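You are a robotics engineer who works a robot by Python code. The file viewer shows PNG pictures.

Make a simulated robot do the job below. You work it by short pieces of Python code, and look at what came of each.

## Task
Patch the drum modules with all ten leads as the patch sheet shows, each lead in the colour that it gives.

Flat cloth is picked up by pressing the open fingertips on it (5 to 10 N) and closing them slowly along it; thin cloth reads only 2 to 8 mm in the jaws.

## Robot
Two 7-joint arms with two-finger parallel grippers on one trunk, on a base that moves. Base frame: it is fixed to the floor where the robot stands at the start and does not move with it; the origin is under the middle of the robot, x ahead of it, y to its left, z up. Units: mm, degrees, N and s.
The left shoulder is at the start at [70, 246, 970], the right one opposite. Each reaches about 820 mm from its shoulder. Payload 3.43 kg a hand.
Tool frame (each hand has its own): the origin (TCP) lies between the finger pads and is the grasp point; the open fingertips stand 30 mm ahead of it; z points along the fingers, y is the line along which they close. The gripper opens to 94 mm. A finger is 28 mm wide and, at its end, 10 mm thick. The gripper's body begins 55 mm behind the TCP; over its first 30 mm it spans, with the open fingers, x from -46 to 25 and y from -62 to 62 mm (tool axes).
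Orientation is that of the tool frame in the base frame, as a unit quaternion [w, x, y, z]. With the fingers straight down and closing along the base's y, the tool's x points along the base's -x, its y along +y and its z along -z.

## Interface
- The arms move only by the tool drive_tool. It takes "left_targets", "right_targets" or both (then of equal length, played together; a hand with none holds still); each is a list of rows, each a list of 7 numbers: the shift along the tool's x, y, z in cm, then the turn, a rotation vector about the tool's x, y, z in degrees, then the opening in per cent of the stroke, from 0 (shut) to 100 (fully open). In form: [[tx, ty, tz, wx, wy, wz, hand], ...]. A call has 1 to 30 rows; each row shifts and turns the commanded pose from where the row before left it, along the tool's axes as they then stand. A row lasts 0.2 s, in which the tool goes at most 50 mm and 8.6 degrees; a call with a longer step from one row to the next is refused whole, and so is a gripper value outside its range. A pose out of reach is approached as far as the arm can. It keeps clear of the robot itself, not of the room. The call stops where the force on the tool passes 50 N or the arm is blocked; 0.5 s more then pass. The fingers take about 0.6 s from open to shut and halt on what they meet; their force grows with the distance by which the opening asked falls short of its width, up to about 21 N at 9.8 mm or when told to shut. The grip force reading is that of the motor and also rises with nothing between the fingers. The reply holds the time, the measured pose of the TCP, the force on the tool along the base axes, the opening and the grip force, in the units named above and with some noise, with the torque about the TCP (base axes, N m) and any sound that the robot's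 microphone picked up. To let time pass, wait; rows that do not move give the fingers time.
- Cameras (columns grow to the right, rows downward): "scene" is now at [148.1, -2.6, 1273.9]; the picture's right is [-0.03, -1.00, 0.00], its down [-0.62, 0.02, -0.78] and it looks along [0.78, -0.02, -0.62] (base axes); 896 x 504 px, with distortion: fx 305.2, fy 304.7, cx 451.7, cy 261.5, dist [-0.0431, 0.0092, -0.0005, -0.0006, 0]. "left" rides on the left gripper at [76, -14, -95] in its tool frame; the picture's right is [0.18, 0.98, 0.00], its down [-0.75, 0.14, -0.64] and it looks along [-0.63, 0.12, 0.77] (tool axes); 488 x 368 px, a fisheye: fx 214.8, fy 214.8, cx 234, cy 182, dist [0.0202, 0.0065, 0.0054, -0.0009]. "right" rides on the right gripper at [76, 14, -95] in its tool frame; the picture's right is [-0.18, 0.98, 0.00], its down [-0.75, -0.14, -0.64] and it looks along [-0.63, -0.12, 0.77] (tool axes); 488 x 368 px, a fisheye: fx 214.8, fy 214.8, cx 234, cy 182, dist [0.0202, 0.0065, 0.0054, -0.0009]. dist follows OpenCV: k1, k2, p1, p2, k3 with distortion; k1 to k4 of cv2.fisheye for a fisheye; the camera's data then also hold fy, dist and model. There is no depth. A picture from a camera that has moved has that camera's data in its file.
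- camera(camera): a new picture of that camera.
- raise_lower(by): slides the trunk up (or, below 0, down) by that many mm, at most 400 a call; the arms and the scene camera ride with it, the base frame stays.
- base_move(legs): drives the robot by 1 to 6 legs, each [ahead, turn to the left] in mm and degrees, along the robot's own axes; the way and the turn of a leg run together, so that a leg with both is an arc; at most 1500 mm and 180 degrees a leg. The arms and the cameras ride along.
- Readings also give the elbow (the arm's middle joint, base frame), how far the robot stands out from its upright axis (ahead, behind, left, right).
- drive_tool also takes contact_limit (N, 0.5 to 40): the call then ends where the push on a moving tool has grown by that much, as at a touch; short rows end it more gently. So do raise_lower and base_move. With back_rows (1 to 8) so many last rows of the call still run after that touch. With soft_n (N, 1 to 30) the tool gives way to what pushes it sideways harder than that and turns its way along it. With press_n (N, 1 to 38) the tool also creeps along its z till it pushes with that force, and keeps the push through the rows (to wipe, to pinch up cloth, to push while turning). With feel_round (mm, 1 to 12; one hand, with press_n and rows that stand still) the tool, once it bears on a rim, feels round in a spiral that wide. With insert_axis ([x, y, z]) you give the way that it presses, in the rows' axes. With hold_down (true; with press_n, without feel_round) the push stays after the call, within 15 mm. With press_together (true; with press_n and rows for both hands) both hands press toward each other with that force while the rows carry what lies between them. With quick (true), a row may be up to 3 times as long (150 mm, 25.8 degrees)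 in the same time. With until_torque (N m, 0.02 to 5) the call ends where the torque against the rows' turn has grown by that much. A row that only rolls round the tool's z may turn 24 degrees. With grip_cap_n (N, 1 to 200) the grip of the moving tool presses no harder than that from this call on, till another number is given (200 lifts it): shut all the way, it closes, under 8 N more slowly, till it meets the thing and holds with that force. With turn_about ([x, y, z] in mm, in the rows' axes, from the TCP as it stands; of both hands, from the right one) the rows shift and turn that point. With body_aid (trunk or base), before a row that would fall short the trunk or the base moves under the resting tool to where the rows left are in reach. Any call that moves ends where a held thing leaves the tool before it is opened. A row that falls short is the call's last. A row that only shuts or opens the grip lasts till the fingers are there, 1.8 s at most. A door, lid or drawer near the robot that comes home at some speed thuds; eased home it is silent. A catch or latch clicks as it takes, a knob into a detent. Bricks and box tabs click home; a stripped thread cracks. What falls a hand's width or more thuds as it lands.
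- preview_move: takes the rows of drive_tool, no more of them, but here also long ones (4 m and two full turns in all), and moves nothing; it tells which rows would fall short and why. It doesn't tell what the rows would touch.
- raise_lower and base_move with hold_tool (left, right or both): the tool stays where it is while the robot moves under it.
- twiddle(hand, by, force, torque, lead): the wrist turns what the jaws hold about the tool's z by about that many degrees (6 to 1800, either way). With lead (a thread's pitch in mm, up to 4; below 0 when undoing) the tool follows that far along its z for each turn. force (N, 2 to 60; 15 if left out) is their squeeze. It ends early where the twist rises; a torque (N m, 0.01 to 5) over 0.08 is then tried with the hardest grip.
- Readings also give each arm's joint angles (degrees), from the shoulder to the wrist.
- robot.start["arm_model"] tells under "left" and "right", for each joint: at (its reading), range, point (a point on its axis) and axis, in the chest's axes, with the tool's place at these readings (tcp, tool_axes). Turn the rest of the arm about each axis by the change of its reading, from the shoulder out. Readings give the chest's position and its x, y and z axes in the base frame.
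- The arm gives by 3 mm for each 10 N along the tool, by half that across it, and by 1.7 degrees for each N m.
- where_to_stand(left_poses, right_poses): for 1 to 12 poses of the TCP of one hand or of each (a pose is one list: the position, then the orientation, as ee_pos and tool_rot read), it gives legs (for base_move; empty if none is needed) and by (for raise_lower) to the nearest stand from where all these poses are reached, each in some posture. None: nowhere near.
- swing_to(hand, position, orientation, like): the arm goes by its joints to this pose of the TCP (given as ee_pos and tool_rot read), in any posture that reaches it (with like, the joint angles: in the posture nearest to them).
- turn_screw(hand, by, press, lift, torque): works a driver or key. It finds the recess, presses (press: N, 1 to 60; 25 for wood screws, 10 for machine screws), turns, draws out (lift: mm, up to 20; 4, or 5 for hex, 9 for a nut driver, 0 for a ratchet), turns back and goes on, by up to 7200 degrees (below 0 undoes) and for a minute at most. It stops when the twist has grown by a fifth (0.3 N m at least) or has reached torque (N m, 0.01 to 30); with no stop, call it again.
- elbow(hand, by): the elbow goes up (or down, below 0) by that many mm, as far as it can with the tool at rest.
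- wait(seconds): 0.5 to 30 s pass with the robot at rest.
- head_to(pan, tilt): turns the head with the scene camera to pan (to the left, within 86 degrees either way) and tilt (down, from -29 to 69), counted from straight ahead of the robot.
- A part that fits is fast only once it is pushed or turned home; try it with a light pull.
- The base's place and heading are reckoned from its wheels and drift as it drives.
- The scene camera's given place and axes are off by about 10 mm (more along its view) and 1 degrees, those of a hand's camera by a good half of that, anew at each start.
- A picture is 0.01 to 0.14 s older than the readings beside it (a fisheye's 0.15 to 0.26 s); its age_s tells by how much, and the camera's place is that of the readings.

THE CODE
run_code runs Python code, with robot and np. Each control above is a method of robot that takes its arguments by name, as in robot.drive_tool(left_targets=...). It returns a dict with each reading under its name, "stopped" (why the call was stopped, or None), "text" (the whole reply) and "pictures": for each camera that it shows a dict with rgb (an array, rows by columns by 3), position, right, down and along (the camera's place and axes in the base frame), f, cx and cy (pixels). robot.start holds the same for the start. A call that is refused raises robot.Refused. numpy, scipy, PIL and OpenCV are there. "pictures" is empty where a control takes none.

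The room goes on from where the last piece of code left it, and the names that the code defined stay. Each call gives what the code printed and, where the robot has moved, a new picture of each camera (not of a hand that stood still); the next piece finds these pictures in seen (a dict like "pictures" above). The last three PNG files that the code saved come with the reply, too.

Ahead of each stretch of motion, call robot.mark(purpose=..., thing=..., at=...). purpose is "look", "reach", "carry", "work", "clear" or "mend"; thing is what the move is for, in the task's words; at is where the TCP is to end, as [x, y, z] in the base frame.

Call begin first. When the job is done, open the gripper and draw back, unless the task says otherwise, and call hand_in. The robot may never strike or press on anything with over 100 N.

Request:
begin()

```text
The code runs in /workdir/runs/start0.
clock: 0.0
left_ee_pos: [456.9, 235.3, 960.5]
left_tool_rot: [0.001, 0.0, 1.0, 0.0]
left_force: [-0.3, 0.7, 1.0]
left_wrist_torque: [0.03, 0.02, -0.02]
left_width: 94.2
left_finger_force: 0.0
left_joint angles: [169.6, 19.6, 15.1, 105.4, 1.4, -83.8, 44.4]
left_elbow: [149.6, 337.7, 1236.4]
right_ee_pos: [397.1, -148.3, 953.6]
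right_tool_rot: [0.0, 0.0, 1.0, 0.0]
right_force: [0.3, 0.9, 0.3]
right_wrist_torque: [0.01, 0.02, 0.01]
right_width: 94.0
right_finger_force: 0.0
right_joint angles: [169.6, 23.8, 32.3, 115.8, -3.4, -83.2, 64.8]
right_elbow: [143.0, -347.5, 1232.9]
trunk travel left (down, up): [-550.0, 290.0]
robot x, y, heading: [-2.9, -0.8, -0.2]
stands out: [517.0, 272.0, 404.0, 422.0]
chest position: [-0.1, -1.3, 969.8]
chest axes: [[1.0, 0.0, -0.0001], [0.0, 1.0, 0.0], [0.0001, 0.0, 1.0]]
head pan, tilt: [-1.5, 38.3]
at 0 s; pictures: scene, right, left
```

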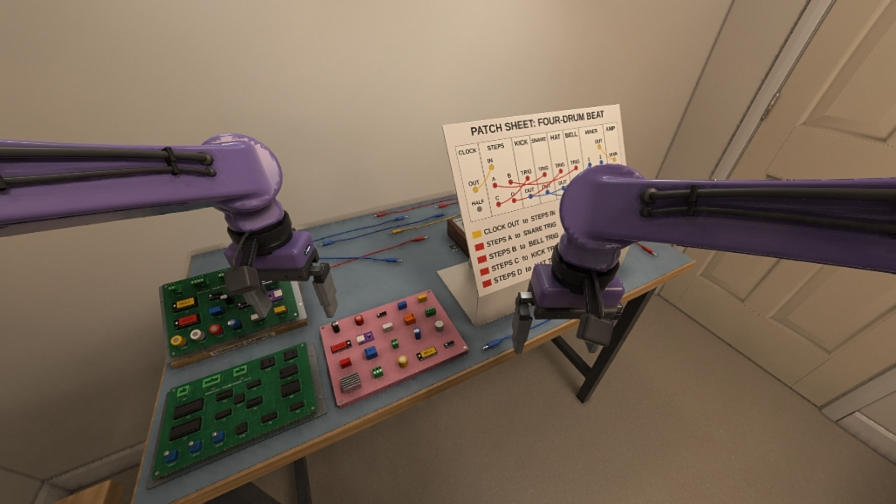

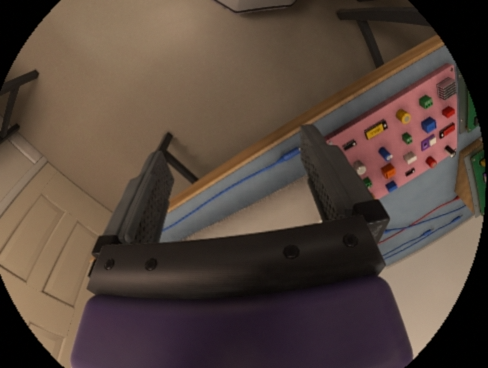

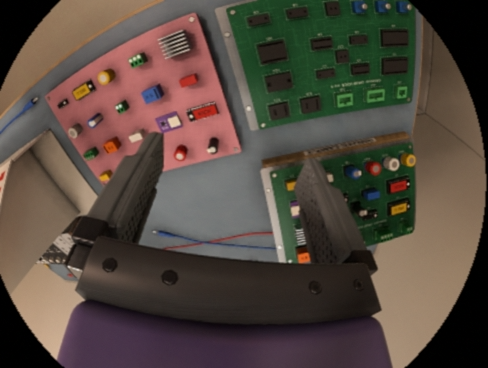

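```python
from PIL import Image
import cv2, os, json
print(robot.start.keys())
p=robot.start['pictures']
for k,v in p.items():
    print(k,{kk:(vv if kk!='rgb' else vv.shape) for kk,vv in v.items()})
print(robot.start['arm_model'])
def crop(pic,x0,y0,x1,y1,s,name):
    im=Image.fromarray(pic['rgb'] if isinstance(pic,dict) else pic).crop((x0,y0,x1,y1))
    im=im.resize((int((x1-x0)*s),int((y1-y0)*s)),Image.LANCZOS); im.save(name)
crop(p['scene'],420,90,700,330,4,'a.png')
crop(p['scene'],280,170,520,370,4,'b.png')
print(os.listdir('.'))
```

```text
dict_keys(['stopped', 'text', 'clock', 'left_ee_pos', 'left_tool_rot', 'left_force', 'left_wrist_torque', 'left_width', 'left_finger_force', 'left_joint angles', 'left_elbow', 'right_ee_pos', 'right_tool_rot', 'right_force', 'right_wrist_torque', 'right_width', 'right_finger_force', 'right_joint angles', 'right_elbow', 'trunk travel left (down, up)', 'robot x, y, heading', 'stands out', 'chest position', 'chest axes', 'head pan, tilt', 'pictures', 'arm_model'])
scene {'position': array([ 148.1,   -2.6, 1273.9]), 'right': array([-0.026 , -0.9997,  0.    ]), 'down': array([-0.6203,  0.0161, -0.7842]), 'along': array([ 0.7839, -0.0204, -0.6205]), 'f': 305.2, 'cx': 451.7, 'cy': 261.5, 'fy': 304.7, 'dist': array([-0.0431,  0.0092, -0.0005, -0.0006,  0.    ]), 'model': 'radial', 'age_s': 0.023, 'rgb': (504, 896, 3)}
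right {'position': array([ 321.6, -132.7, 1047.7]), 'right': array([ 1.826e-01,  9.832e-01, -5.000e-04]), 'down': array([ 0.7533, -0.1395,  0.6428]), 'along': array([ 0.6319, -0.1178, -0.7661]), 'f': 214.8, 'cx': 234.0, 'cy': 182.0, 'fy': 214.8, 'dist': array([ 0.0202,  0.0065,  0.0054, -0.0009]), 'model': 'fisheye', 'age_s': 0.231, 'rgb': (368, 488, 3)}
left {'position': array([ 379.9,  219.5, 1056.9]), 'right': array([-1.850e-01,  9.828e-01,  7.000e-04]), 'down': array([0.7529, 0.1412, 0.6427]), 'along': array([ 0.6316,  0.1194, -0.7661]), 'f': 214.8, 'cx': 234.0, 'cy': 182.0, 'fy': 214.8, 'dist': array([ 0.0202,  0.0065,  0.0054, -0.0009]), 'model': 'fisheye', 'age_s': 0.247, 'rgb': (368, 488, 3)}
{'left': {'at': [169.59, 19.59, 15.14, 105.41, 1.37, -83.77, 44.39], 'range': [[-66.0, 170.0], [-23.0, 147.0], [-147.0, 147.0], [2.0, 144.0], [-164.0, 164.0], [-164.0, 164.0], [-172.0, 172.0]], 'point': [[69.9, 177.0, 0.1], [69.9, 246.3, 0.1], [84.7, 275.4, 80.6], [147.8, 336.0, 265.8], [255.0, 308.8, 256.1], [456.4, 234.5, 180.8], [456.4, 234.5, 125.8]], 'axis': [[0.0, -1.0, 0.0], [-0.9836, 0.0, 0.1806], [-0.1701, -0.3352, -0.9266], [0.1984, 0.9094, -0.3654], [-0.8853, 0.3263, 0.3312], [-0.6059, -0.6188, 0.5001], [-0.0003, 0.0001, 1.0]], 'slides': [False, False, False, False, False, False, False], 'tcp': [456.4, 234.5, -9.2], 'tool_axes': [[-1.0, -0.0001, -0.0003], [-0.0001, 1.0, -0.0001], [0.0003, -0.0001, -1.0]]}, 'right': {'at': [169.6, 23.79, 32.25, 115.83, -3.4, -83.19, 64.79], 'range': [[-66.0, 170.0], [-23.0, 147.0], [-147.0, 147.0], [2.0, 144.0], [-164.0, 164.0], [-164.0, 164.0], [-172.0, 172.0]], 'point': [[69.9, -177.1, 0.1], [69.9, -246.3, 0.1], [84.2, -281.3, 78.2], [143.5, -348.6, 262.4], [235.4, -287.2, 250.9], [397.2, -147.3, 173.9], [397.3, -147.3, 118.9]],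 'axis': [[0.0, -1.0, 0.0], [0.9836, 0.0, -0.1804], [0.1651, -0.4034, 0.9], [-0.4633, 0.7738, 0.4319], [0.7118, 0.6153, -0.3388], [0.7837, -0.3689, -0.4998], [0.0004, -0.0001, -1.0]], 'slides': [False, False, False, False, False, False, False], 'tcp': [397.3, -147.3, -16.1], 'tool_axes': [[-1.0, 0.0, -0.0004], [0.0, 1.0, -0.0001], [0.0004, -0.0001, -1.0]]}}
['now.json', '.link', '.new', 'a.png', '.mark', '.shown', 'printed.txt', 'pics', 'b.png']
at 0 s; pictures: a.png, b.png
```

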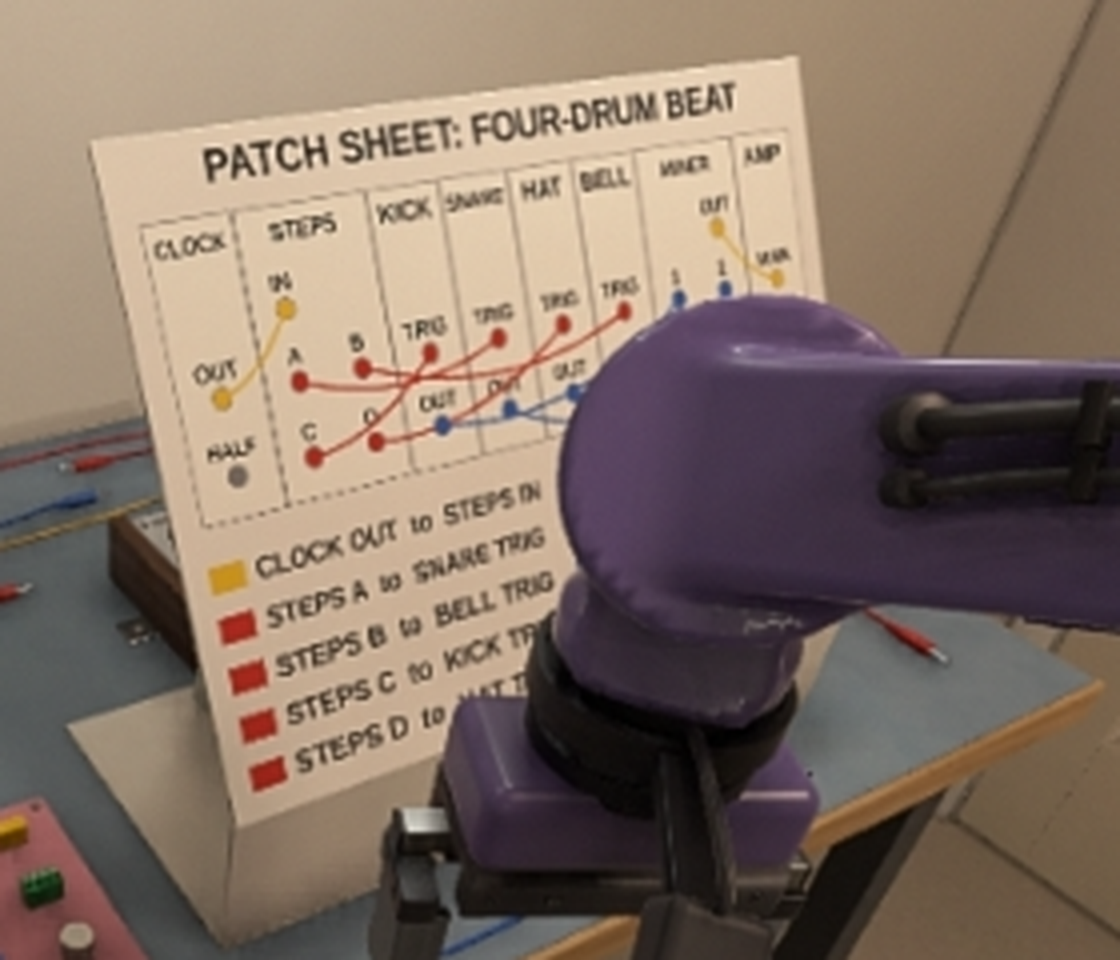

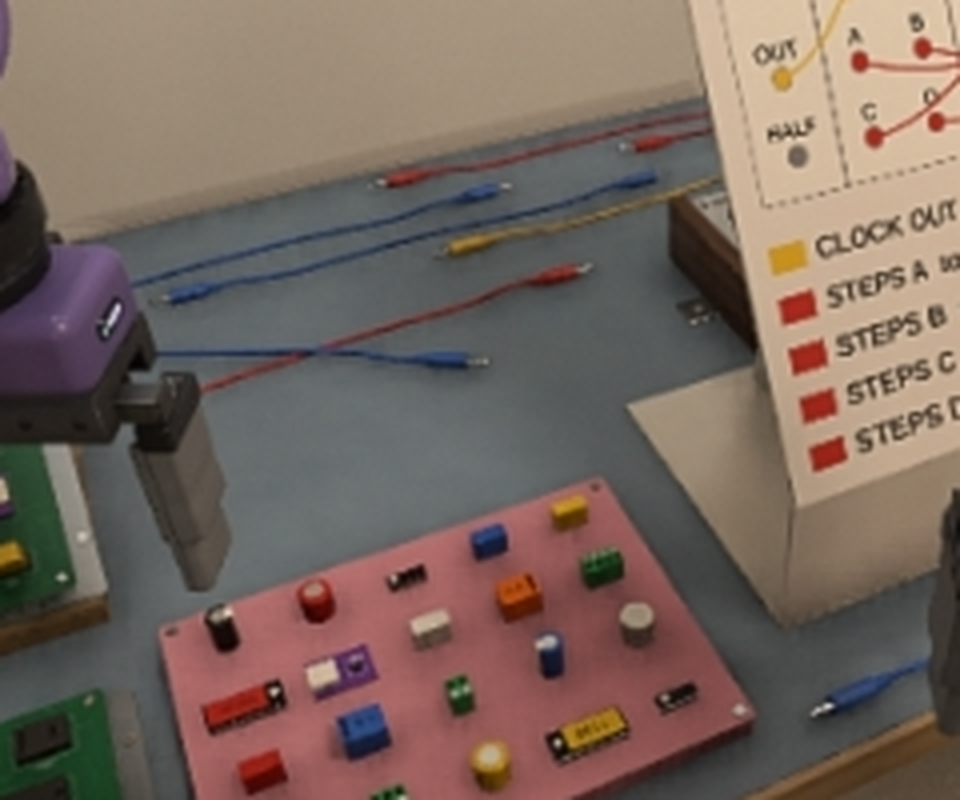

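```python
from scipy.spatial.transform import Rotation as Rot
def axes(pic): return np.array([pic['right'],pic['down'],pic['along']])
def Kmat(pic): return np.array([[pic['f'],0,pic['cx']],[0,pic.get('fy',pic['f']),pic['cy']],[0,0,1.]])
def rayc(pic,uv):
    uv=np.array(uv,float).reshape(-1,1,2)
    if pic['model']=='fisheye':
        x=(uv[:,0,0]-pic['cx'])/pic['f']; y=(uv[:,0,1]-pic['cy'])/pic['fy']
        td=np.hypot(x,y); k=pic['dist']; t=td.copy()
        for i in range(20):
            t=td/(1+k[0]*t**2+k[1]*t**4+k[2]*t**6+k[3]*t**8)
        s=np.sin(t)/np.maximum(td,1e-9)
        return np.c_[x*s,y*s,np.cos(t)]
    n=cv2.undistortPointsIter(uv,Kmat(pic),np.array(pic['dist']),None,None,(3,100,1e-9)).reshape(-1,2)
    d=np.c_[n,np.ones(len(n))]
    return d/np.linalg.norm(d,axis=1)[:,None]
def ray(pic,uv):
    d=rayc(pic,uv)@axes(pic)
    return d/np.linalg.norm(d,axis=1)[:,None]
def projc(pic,c):
    if pic['model']=='fisheye':
        r=np.hypot(c[:,0],c[:,1]); t=np.arctan2(r,c[:,2]); k=pic['dist']
        td=t*(1+k[0]*t**2+k[1]*t**4+k[2]*t**6+k[3]*t**8)
        s=td/np.maximum(r,1e-9)
        return np.c_[pic['cx']+pic['f']*c[:,0]*s,pic['cy']+pic['fy']*c[:,1]*s]
    z=np.maximum(c[:,2],1e-3); x=c[:,0]/z; y=c[:,1]/z; r2=x*x+y*y; k=pic['dist']
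    g=1+k[0]*r2+k[1]*r2**2+k[4]*r2**3
    xd=x*g+2*k[2]*x*y+k[3]*(r2+2*x*x); yd=y*g+k[2]*(r2+2*y*y)+2*k[3]*x*y
    return np.c_[pic['cx']+pic['f']*xd,pic['cy']+pic['fy']*yd]
def proj(pic,P):
    P=np.array(P,float).reshape(-1,3)
    return projc(pic,(P-pic['position'])@axes(pic).T)
def onz(pic,uv,z):
    d=ray(pic,uv); t=(z-pic['position'][2])/d[:,2]
    return pic['position']+d*t[:,None]
def tri(*obs):
    A=np.zeros((3,3));b=np.zeros(3)
    for pic,uv in obs:
        d=ray(pic,uv)[0]; M=np.eye(3)-np.outer(d,d); A+=M; b+=M@pic['position']
    X=np.linalg.solve(A,b)
    return X,[np.round(proj(pic,X)[0]-np.array(uv),1) for pic,uv in obs]
def ortho(pic,z,x0,x1,y0,y1,s=1.0,name=None,grid=100):
    # up = +x, left = +y
    xs=np.arange(x1,x0,-1/s); ys=np.arange(y1,y0,-1/s)
    X,Y=np.meshgrid(xs,ys,indexing='ij')
    uv=proj(pic,np.c_[X.ravel(),Y.ravel(),np.full(X.size,z)]).reshape(X.shape+(2,)).astype(np.float32)
    im=cv2.remap(pic['rgb'],uv[...,0],uv[...,1],cv2.INTER_CUBIC)
    if grid:
        for x in np.arange(np.ceil(x0/grid)*grid,x1,grid):
            r=int((x1-x)*s); cv2.line(im,(0,r),(12,r),(255,255,0),1); cv2.putText(im,str(int(x)),(14,r+4),0,0.4,(255,255,0),1)
            for y in np.arange(np.ceil(y0/grid)*grid,y1,grid):
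                cv2.drawMarker(im,(int((y1-y)*s),r),(255,255,0),0,5,1)
        for y in np.arange(np.ceil(y0/grid)*grid,y1,grid):
            c=int((y1-y)*s); cv2.putText(im,str(int(y)),(c-14,14),0,0.4,(255,255,0),1)
    if name: Image.fromarray(im).save(name)
    return im
np.set_printoptions(precision=1,suppress=True,linewidth=150)
S0=p['scene'];L0=p['left'];R0=p['right']
print(tri((S0,(280+822/4,170+711/4)),(R0,(299,151)),(L0,(36,100))))
print(tri((S0,(280+170/4,170+632/4)),(L0,(236,147))))
print(tri((S0,(280+478/4,170+361/4)),(L0,(155,231))))
ortho(S0,750,100,1300,-900,700,0.7,'a.png')
```

```text
(array([485.5, -72.9, 801.8]), [array([-0.4,  0.5]), array([-0.3, -0.2]), array([-0.4,  0.8])])
(array([540.6, 248.6, 791.8]), [array([-2.1,  3. ]), array([-2.9,  3.7])])
(array([774.8, 116.8, 784.8]), [array([-0., -0.]), array([-0., -0.])])
at 0 s; pictures: a.png
```

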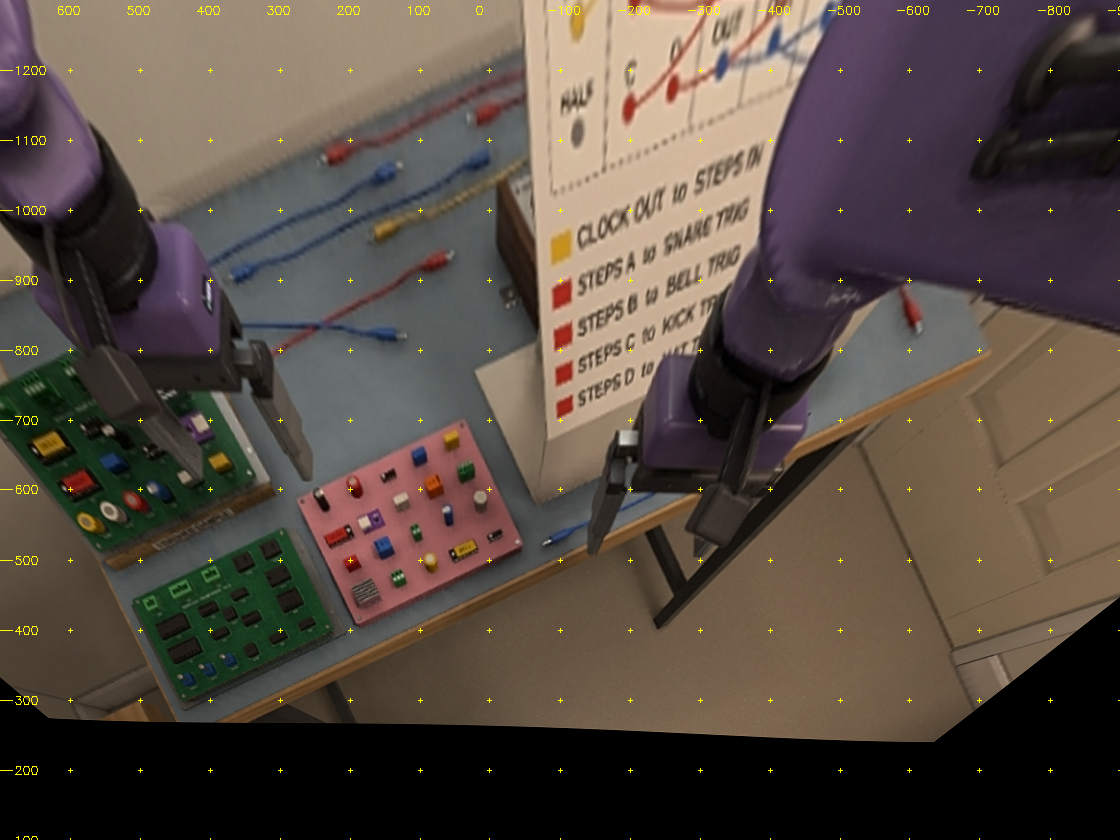

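```python
ortho(S0,785,100,1300,-900,700,0.7,'a.png')
for n,uv in dict(standFL=(477,326),standBL=(437,271),tabFR=(696,261),tabF1=(330,430),caseBL=(447,233),tabBack=(400,203),tabBack2=(310,227)).items():
    print(n,onz(S0,uv,785))
for n,uv in dict(TL=(442.5,125.5),TR=(619.5,104),BL=(479,296.5)).items():
    d=ray(S0,uv)[0]; print(n,d*100,[S0['position']+d*t for t in (400,500,600,700)])
crop(R0,0,0,488,368,2.5,'b.png');crop(L0,0,0,488,368,2.5,'c.png')
```

```text
standFL [[552.  -64.8 785. ]]
standBL [[728.6  18.8 785. ]]
tabFR [[ 750.6 -667.4  785. ]]
tabF1 [[352.7 179.  785. ]]
caseBL [[900.8  -8.4 785. ]]
tabBack [[1093.1  149.6  785. ]]
tabBack2 [[946.2 407.9 785. ]]
TL [ 97.    0.2 -24.4] [array([ 536. ,   -1.6, 1176.3]), array([ 633. ,   -1.4, 1151.8]), array([ 729.9,   -1.2, 1127.4]), array([ 826.9,   -0.9, 1103. ])]
TR [ 86.8 -46.8 -16.3] [array([ 495.5, -189.9, 1208.7]), array([ 582.3, -236.7, 1192.4]), array([ 669.1, -283.6, 1176.1]), array([ 756. , -330.4, 1159.7])]
BL [ 70.3 -10.7 -70.3] [array([429.2, -45.4, 992.6]), array([499.5, -56.1, 922.3]), array([569.8, -66.8, 851.9]), array([640.1, -77.5, 781.6])]
at 0 s; pictures: a.png, b.png, c.png
```

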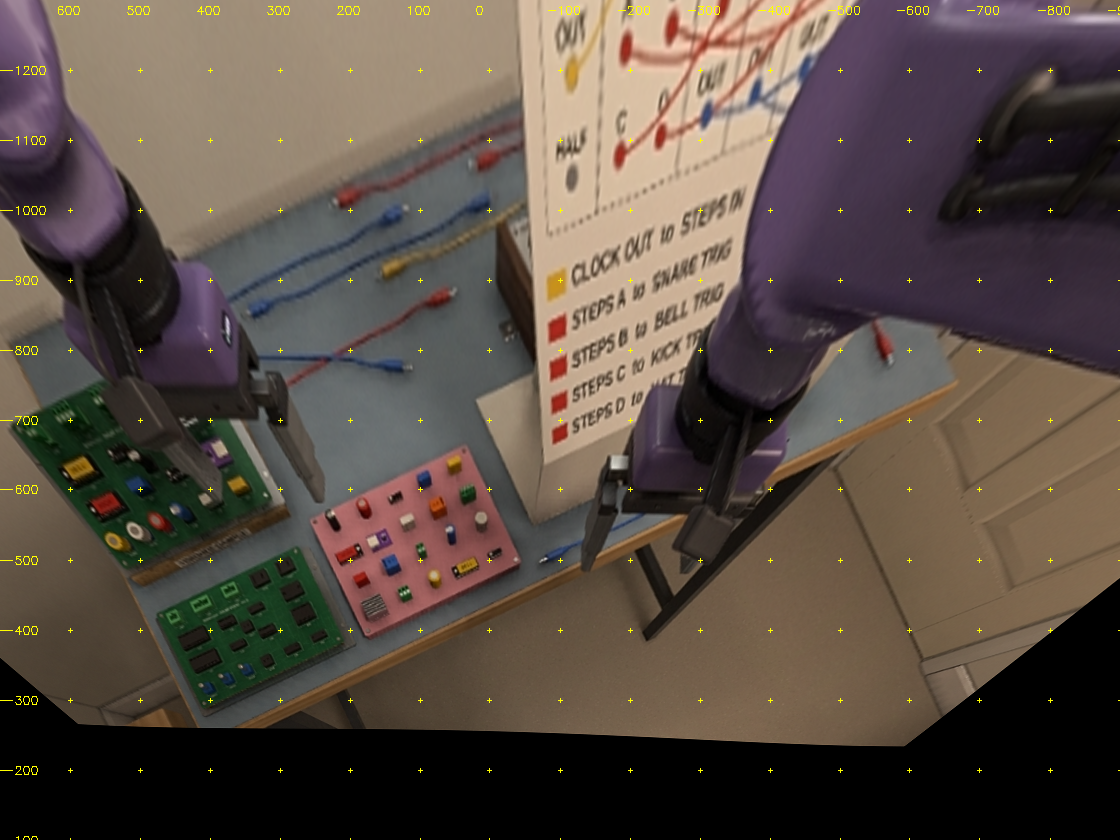

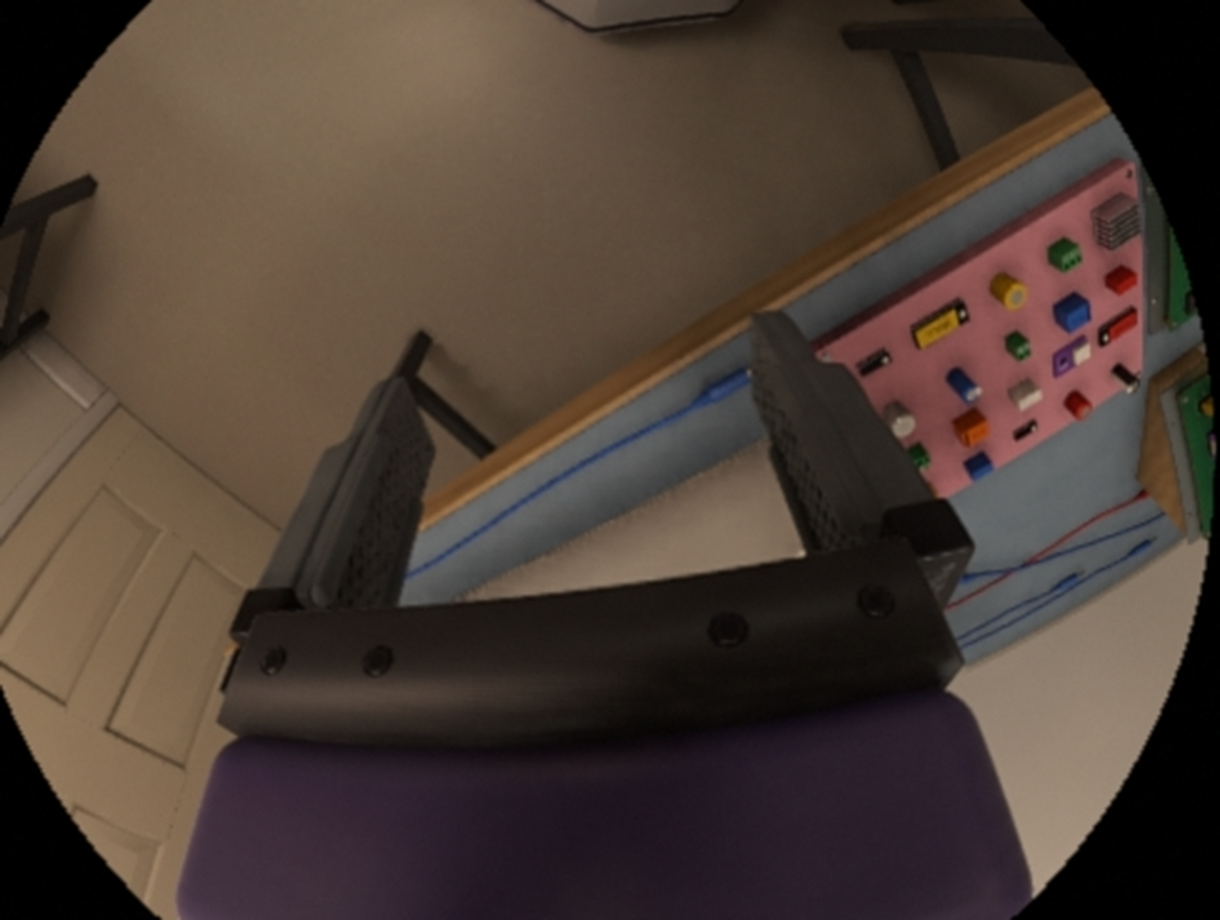

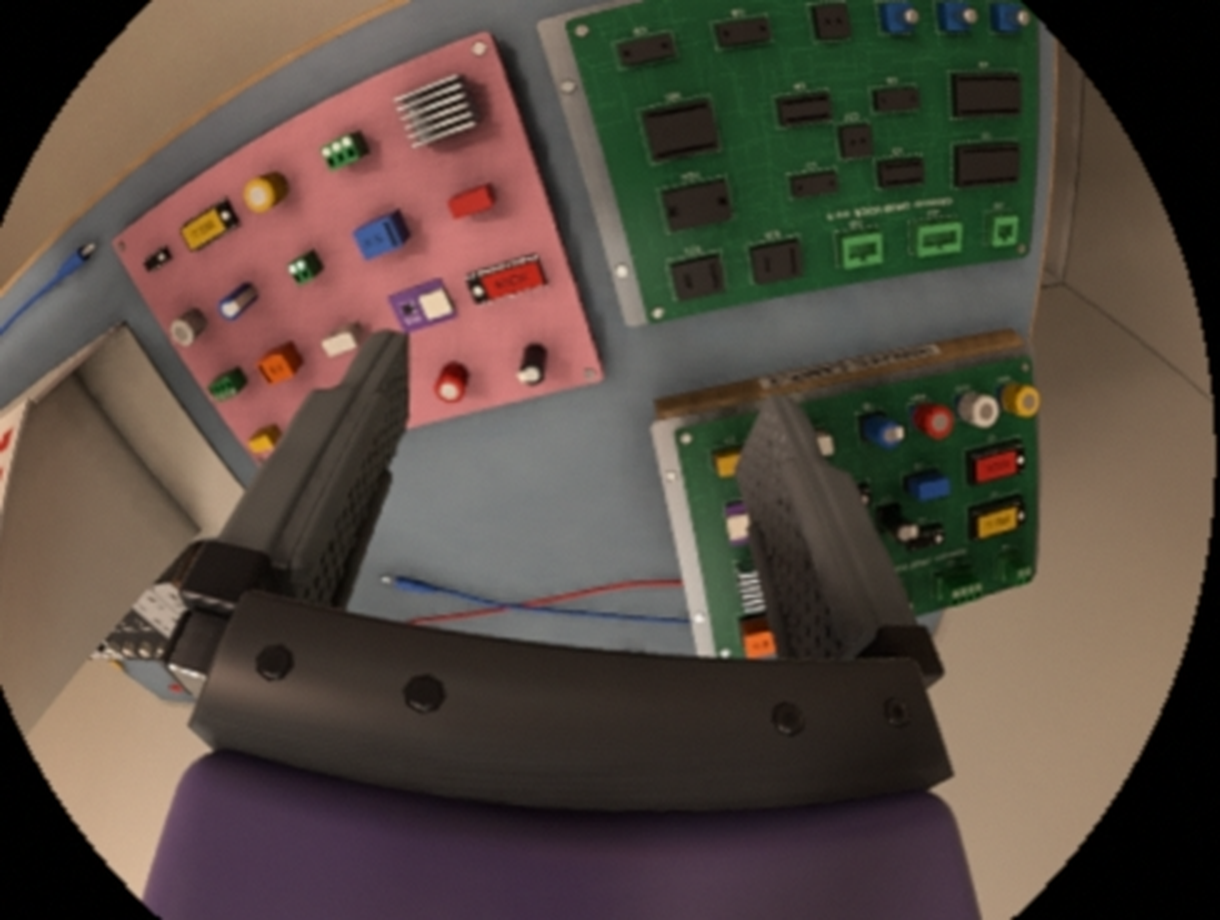

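```python
import time
a=np.radians(25.2); U=np.array([np.cos(a),np.sin(a),0]); V=np.array([-np.sin(a),np.cos(a),0])
def uvz(P): P=np.array(P).reshape(-1,3); return np.c_[P@U,P@V,P[:,2]]
for n,uv in dict(doorL=(657,291),doorR=(820,408),foot=(583,403),skirt=(890,462)).items():
    print(n,onz(S0,uv,0),uvz(onz(S0,uv,0)))
for n,uv in dict(foot=(423/2.5,335/2.5),doorR=(118/2.5,402/2.5),other=(92/2.5,180/2.5),other2=(42/2.5,315/2.5),footL=(845/2.5,35/2.5),base=(590/2.5,32/2.5),base2=(730/2.5,15/2.5)).items():
    print(n,onz(R0,uv,0),uvz(onz(R0,uv,0)))
ortho(S0,0,-200,2200,-2200,1000,0.33,'a.png',grid=200)
ortho(R0,0,-1200,1800,-2200,1000,0.33,'b.png',grid=200)
crop(S0,540,200,896,504,3,'c.png')
```

```text
doorL [[ 1433.9 -1289.      0. ]] [[  748.6 -1776.8     0. ]]
doorR [[  693.6 -1608.7     0. ]] [[  -57.4 -1751.      0. ]]
foot [[ 764.  -581.8    0. ]] [[ 443.6 -851.7    0. ]]
skirt [[  490.6 -1668.5     0. ]] [[ -266.5 -1718.6     0. ]]
foot [[ 776.8 -585.     0. ]] [[ 453.8 -860.1    0. ]]
doorR [[  721.1 -1649.2     0. ]] [[  -49.8 -1799.3     0. ]]
other [[  139.7 -1284.2     0. ]] [[ -420.4 -1221.5     0. ]]
other2 [[  371.7 -1756.3     0. ]] [[ -411.5 -1747.4     0. ]]
footL [[283.5 359.    0. ]] [[409.4 204.2   0. ]]
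base [[ 243.  -109.9    0. ]] [[ 173.1 -202.9    0. ]]
base2 [[241.2 140.4   0. ]] [[278.   24.3   0. ]]
at 0 s; pictures: a.png, b.png, c.png
```

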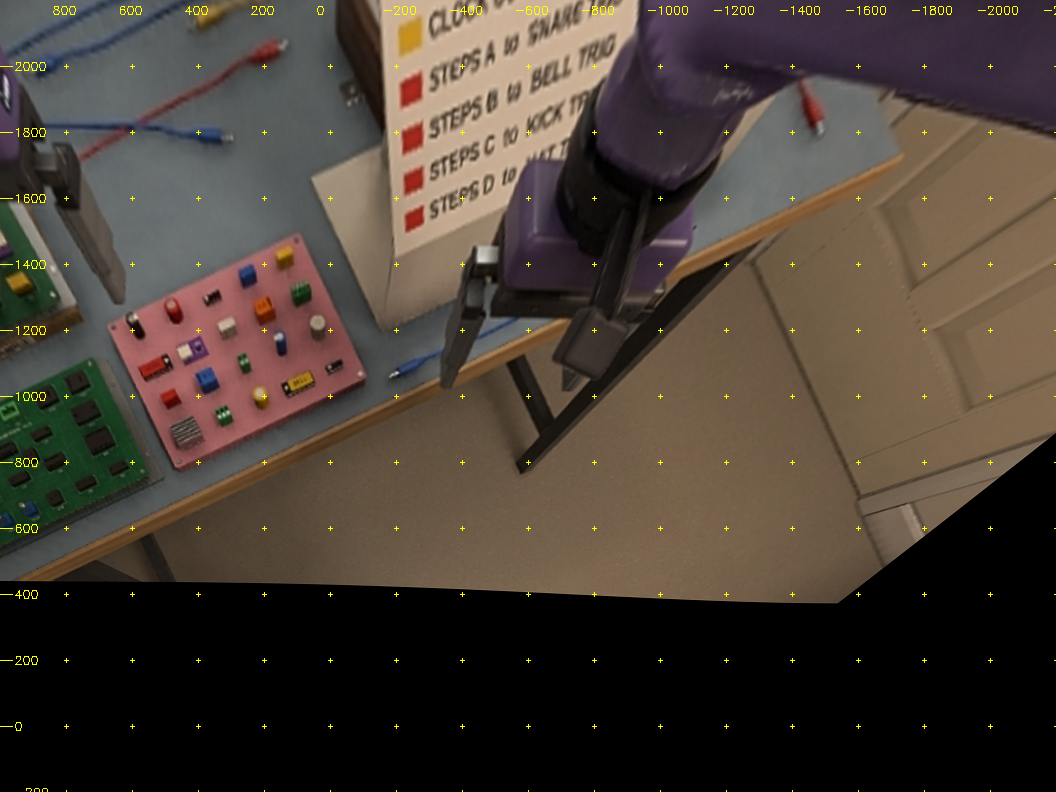

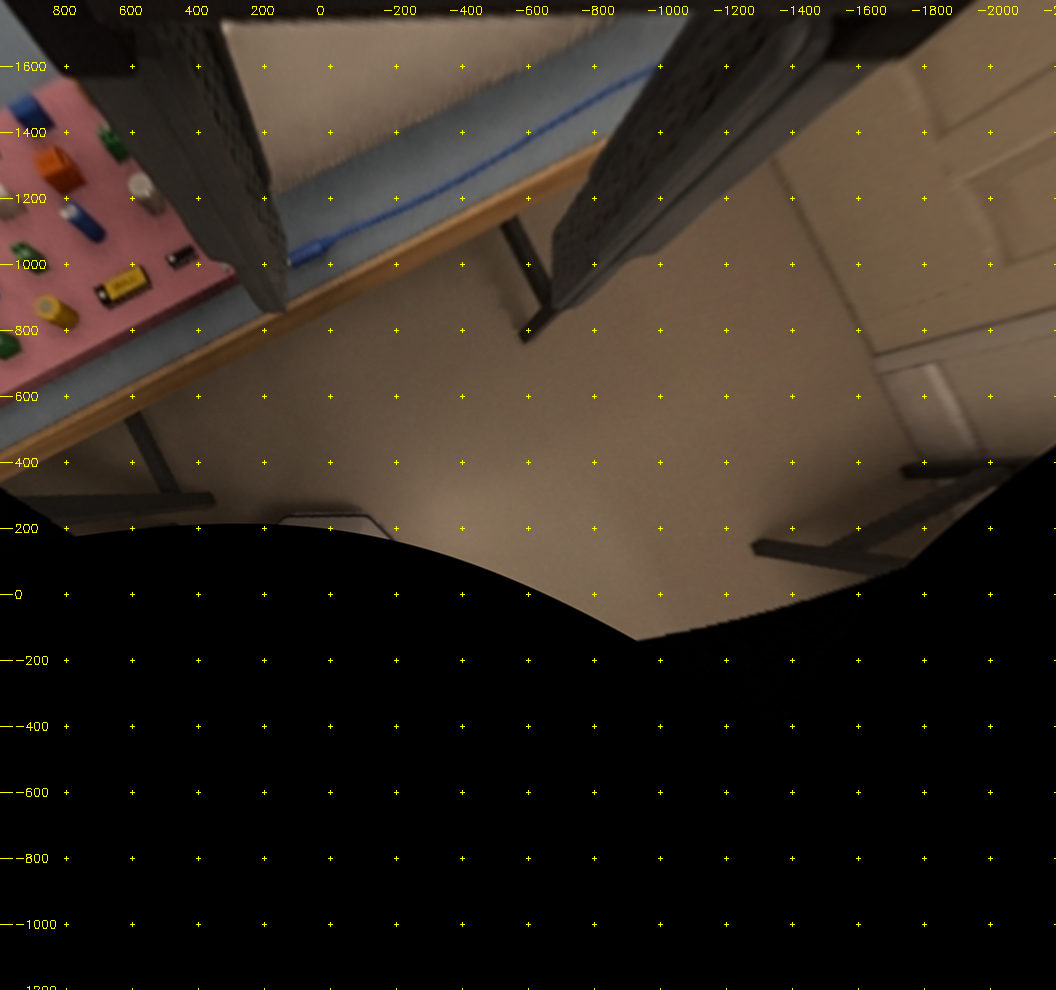

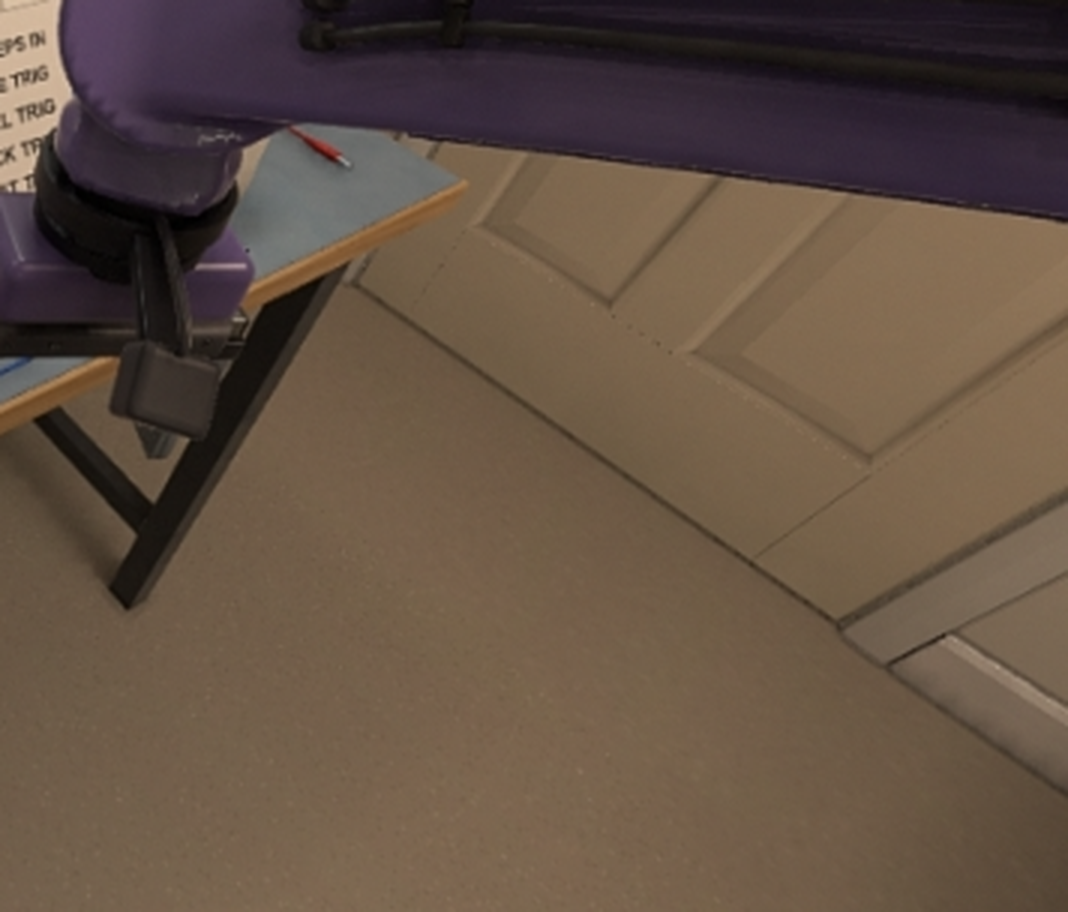

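```python
robot.mark(purpose="look",thing="patch sheet and drum modules",at=[345,-245,1240])
r=robot.raise_lower(by=285); print(r['text'])
S1=robot.camera(camera='scene')['pictures']['scene']
r=robot.base_move(legs=[[0,-15]]); print(r['text'])
Image.fromarray(S1['rgb']).save('a.png')
```

```text
clock: 3.8
left_ee_pos: [456.7, 234.6, 1243.7]
left_tool_rot: [0.001, 0.0, 1.0, 0.0]
left_force: [-0.2, -0.9, -0.5]
left_wrist_torque: [0.0, 0.0, 0.01]
left_width: 94.2
left_finger_force: 0.1
left_joint angles: [169.5, 19.6, 15.1, 105.3, 1.4, -83.8, 44.4]
left_elbow: [148.5, 336.1, 1519.0]
right_ee_pos: [398.0, -146.4, 1236.9]
right_tool_rot: [0.0, 0.0, 1.0, 0.0]
right_force: [-0.6, 0.2, -0.2]
right_wrist_torque: [-0.01, -0.03, 0.0]
right_width: 94.0
right_finger_force: 0.1
right_joint angles: [169.6, 23.7, 32.2, 115.8, -3.3, -83.2, 64.7]
right_elbow: [142.0, -346.7, 1513.9]
trunk travel left (down, up): [-835.0, 5.0]
robot x, y, heading: [-2.9, -0.8, -0.2]
stands out: [517.0, 272.0, 404.0, 421.0]
chest position: [0.2, -0.4, 1253.2]
chest axes: [[1.0, 0.0, 0.0], [0.0, 1.0, -0.0001], [0.0, 0.0001, 1.0]]
head pan, tilt: [-1.5, 38.3]
clock: 5.5
left_ee_pos: [501.2, 108.8, 1245.1]
left_tool_rot: [0.0, 0.13, 0.991, -0.001]
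left_force: [0.1, -0.1, 0.1]
left_wrist_torque: [0.0, -0.03, 0.0]
left_width: 94.2
left_finger_force: 0.0
left_joint angles: [169.8, 19.5, 15.1, 105.3, 1.6, -84.1, 44.4]
left_elbow: [227.9, 286.8, 1518.7]
right_ee_pos: [346.9, -244.9, 1238.4]
right_tool_rot: [0.0, 0.13, 0.992, 0.0]
right_force: [0.2, 0.0, 0.1]
right_wrist_torque: [0.01, -0.01, 0.0]
right_width: 94.0
right_finger_force: 0.0
right_joint angles: [169.8, 23.7, 32.2, 115.6, -3.0, -83.5, 64.7]
right_elbow: [48.0, -371.7, 1513.0]
trunk travel left (down, up): [-833.0, 7.0]
robot x, y, heading: [-0.2, -1.9, -15.2]
stands out: [516.0, 272.0, 403.0, 422.0]
chest position: [0.6, -0.9, 1253.8]
chest axes: [[0.9663, -0.2574, 0.0], [0.2574, 0.9663, 0.0006], [-0.0002, -0.0005, 1.0]]
head pan, tilt: [-1.5, 38.3]
at 6 s; pictures: scene, right, left, a.png
```

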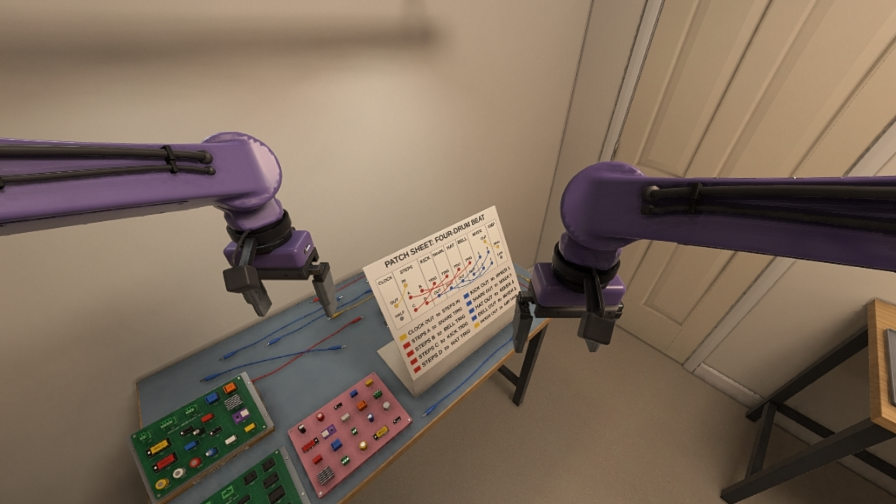

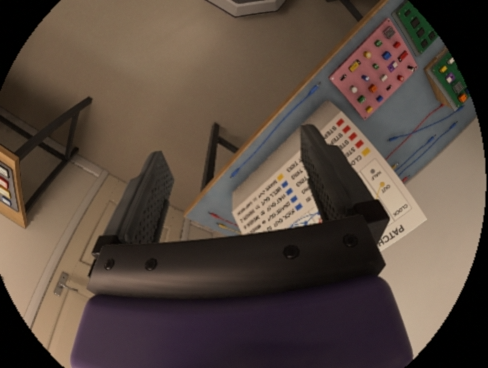

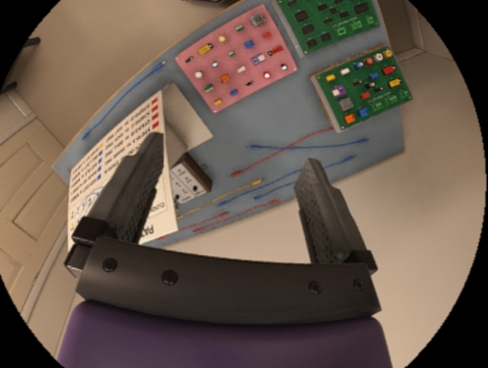

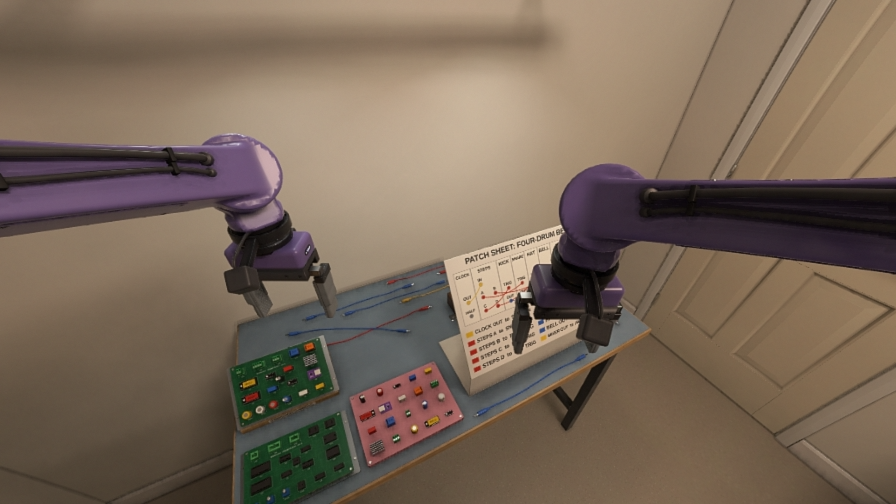

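```python
S2=seen['scene'];L2=seen['left'];R2=seen['right']
def avg(cam,n=6):
    ps=[robot.camera(camera=cam)['pictures'][cam] for i in range(n)]
    q=dict(ps[-1]); q['rgb']=np.clip(np.mean([x['rgb'].astype(float) for x in ps],0)+.5,0,255).astype(np.uint8)
    for k in ('position','right','down','along'): q[k]=np.mean([x[k] for x in ps],0)
    q['spread']=np.std([x['position'] for x in ps],0)
    return q
S2=avg('scene');L2=avg('left');R2=avg('right'); print(S2['spread'],L2['spread'])
crop(S2,350,195,550,400,6,'a.png')
crop(L2,40,60,380,260,4,'b.png')
crop(R2,170,60,440,270,5,'c.png')
print('TL',tri((S0,(442.5,125.5)),(S1,(444,259.5)),(S2,(362,267))))
print('TR',tri((S0,(619.5,104)),(S2,(494.5,206))))
print('BL',tri((S0,(479,296.5)),(S2,(414,381))))
```

```text
[0. 0. 0.] [0. 0. 0.]
TL (array([ 684.9,    0.2, 1138.9]), [array([-0.9, -0.1]), array([ 0.2, -0.1]), array([0.5, 0.1])])
TR (array([ 854.4, -380.7, 1141.8]), [array([-1.1, -0.3]), array([0.8, 0.2])])
BL (array([548.7, -64.4, 872.7]), [array([0.5, 0.1]), array([-0.4, -0. ])])
at 6 s; pictures: a.png, b.png, c.png
```

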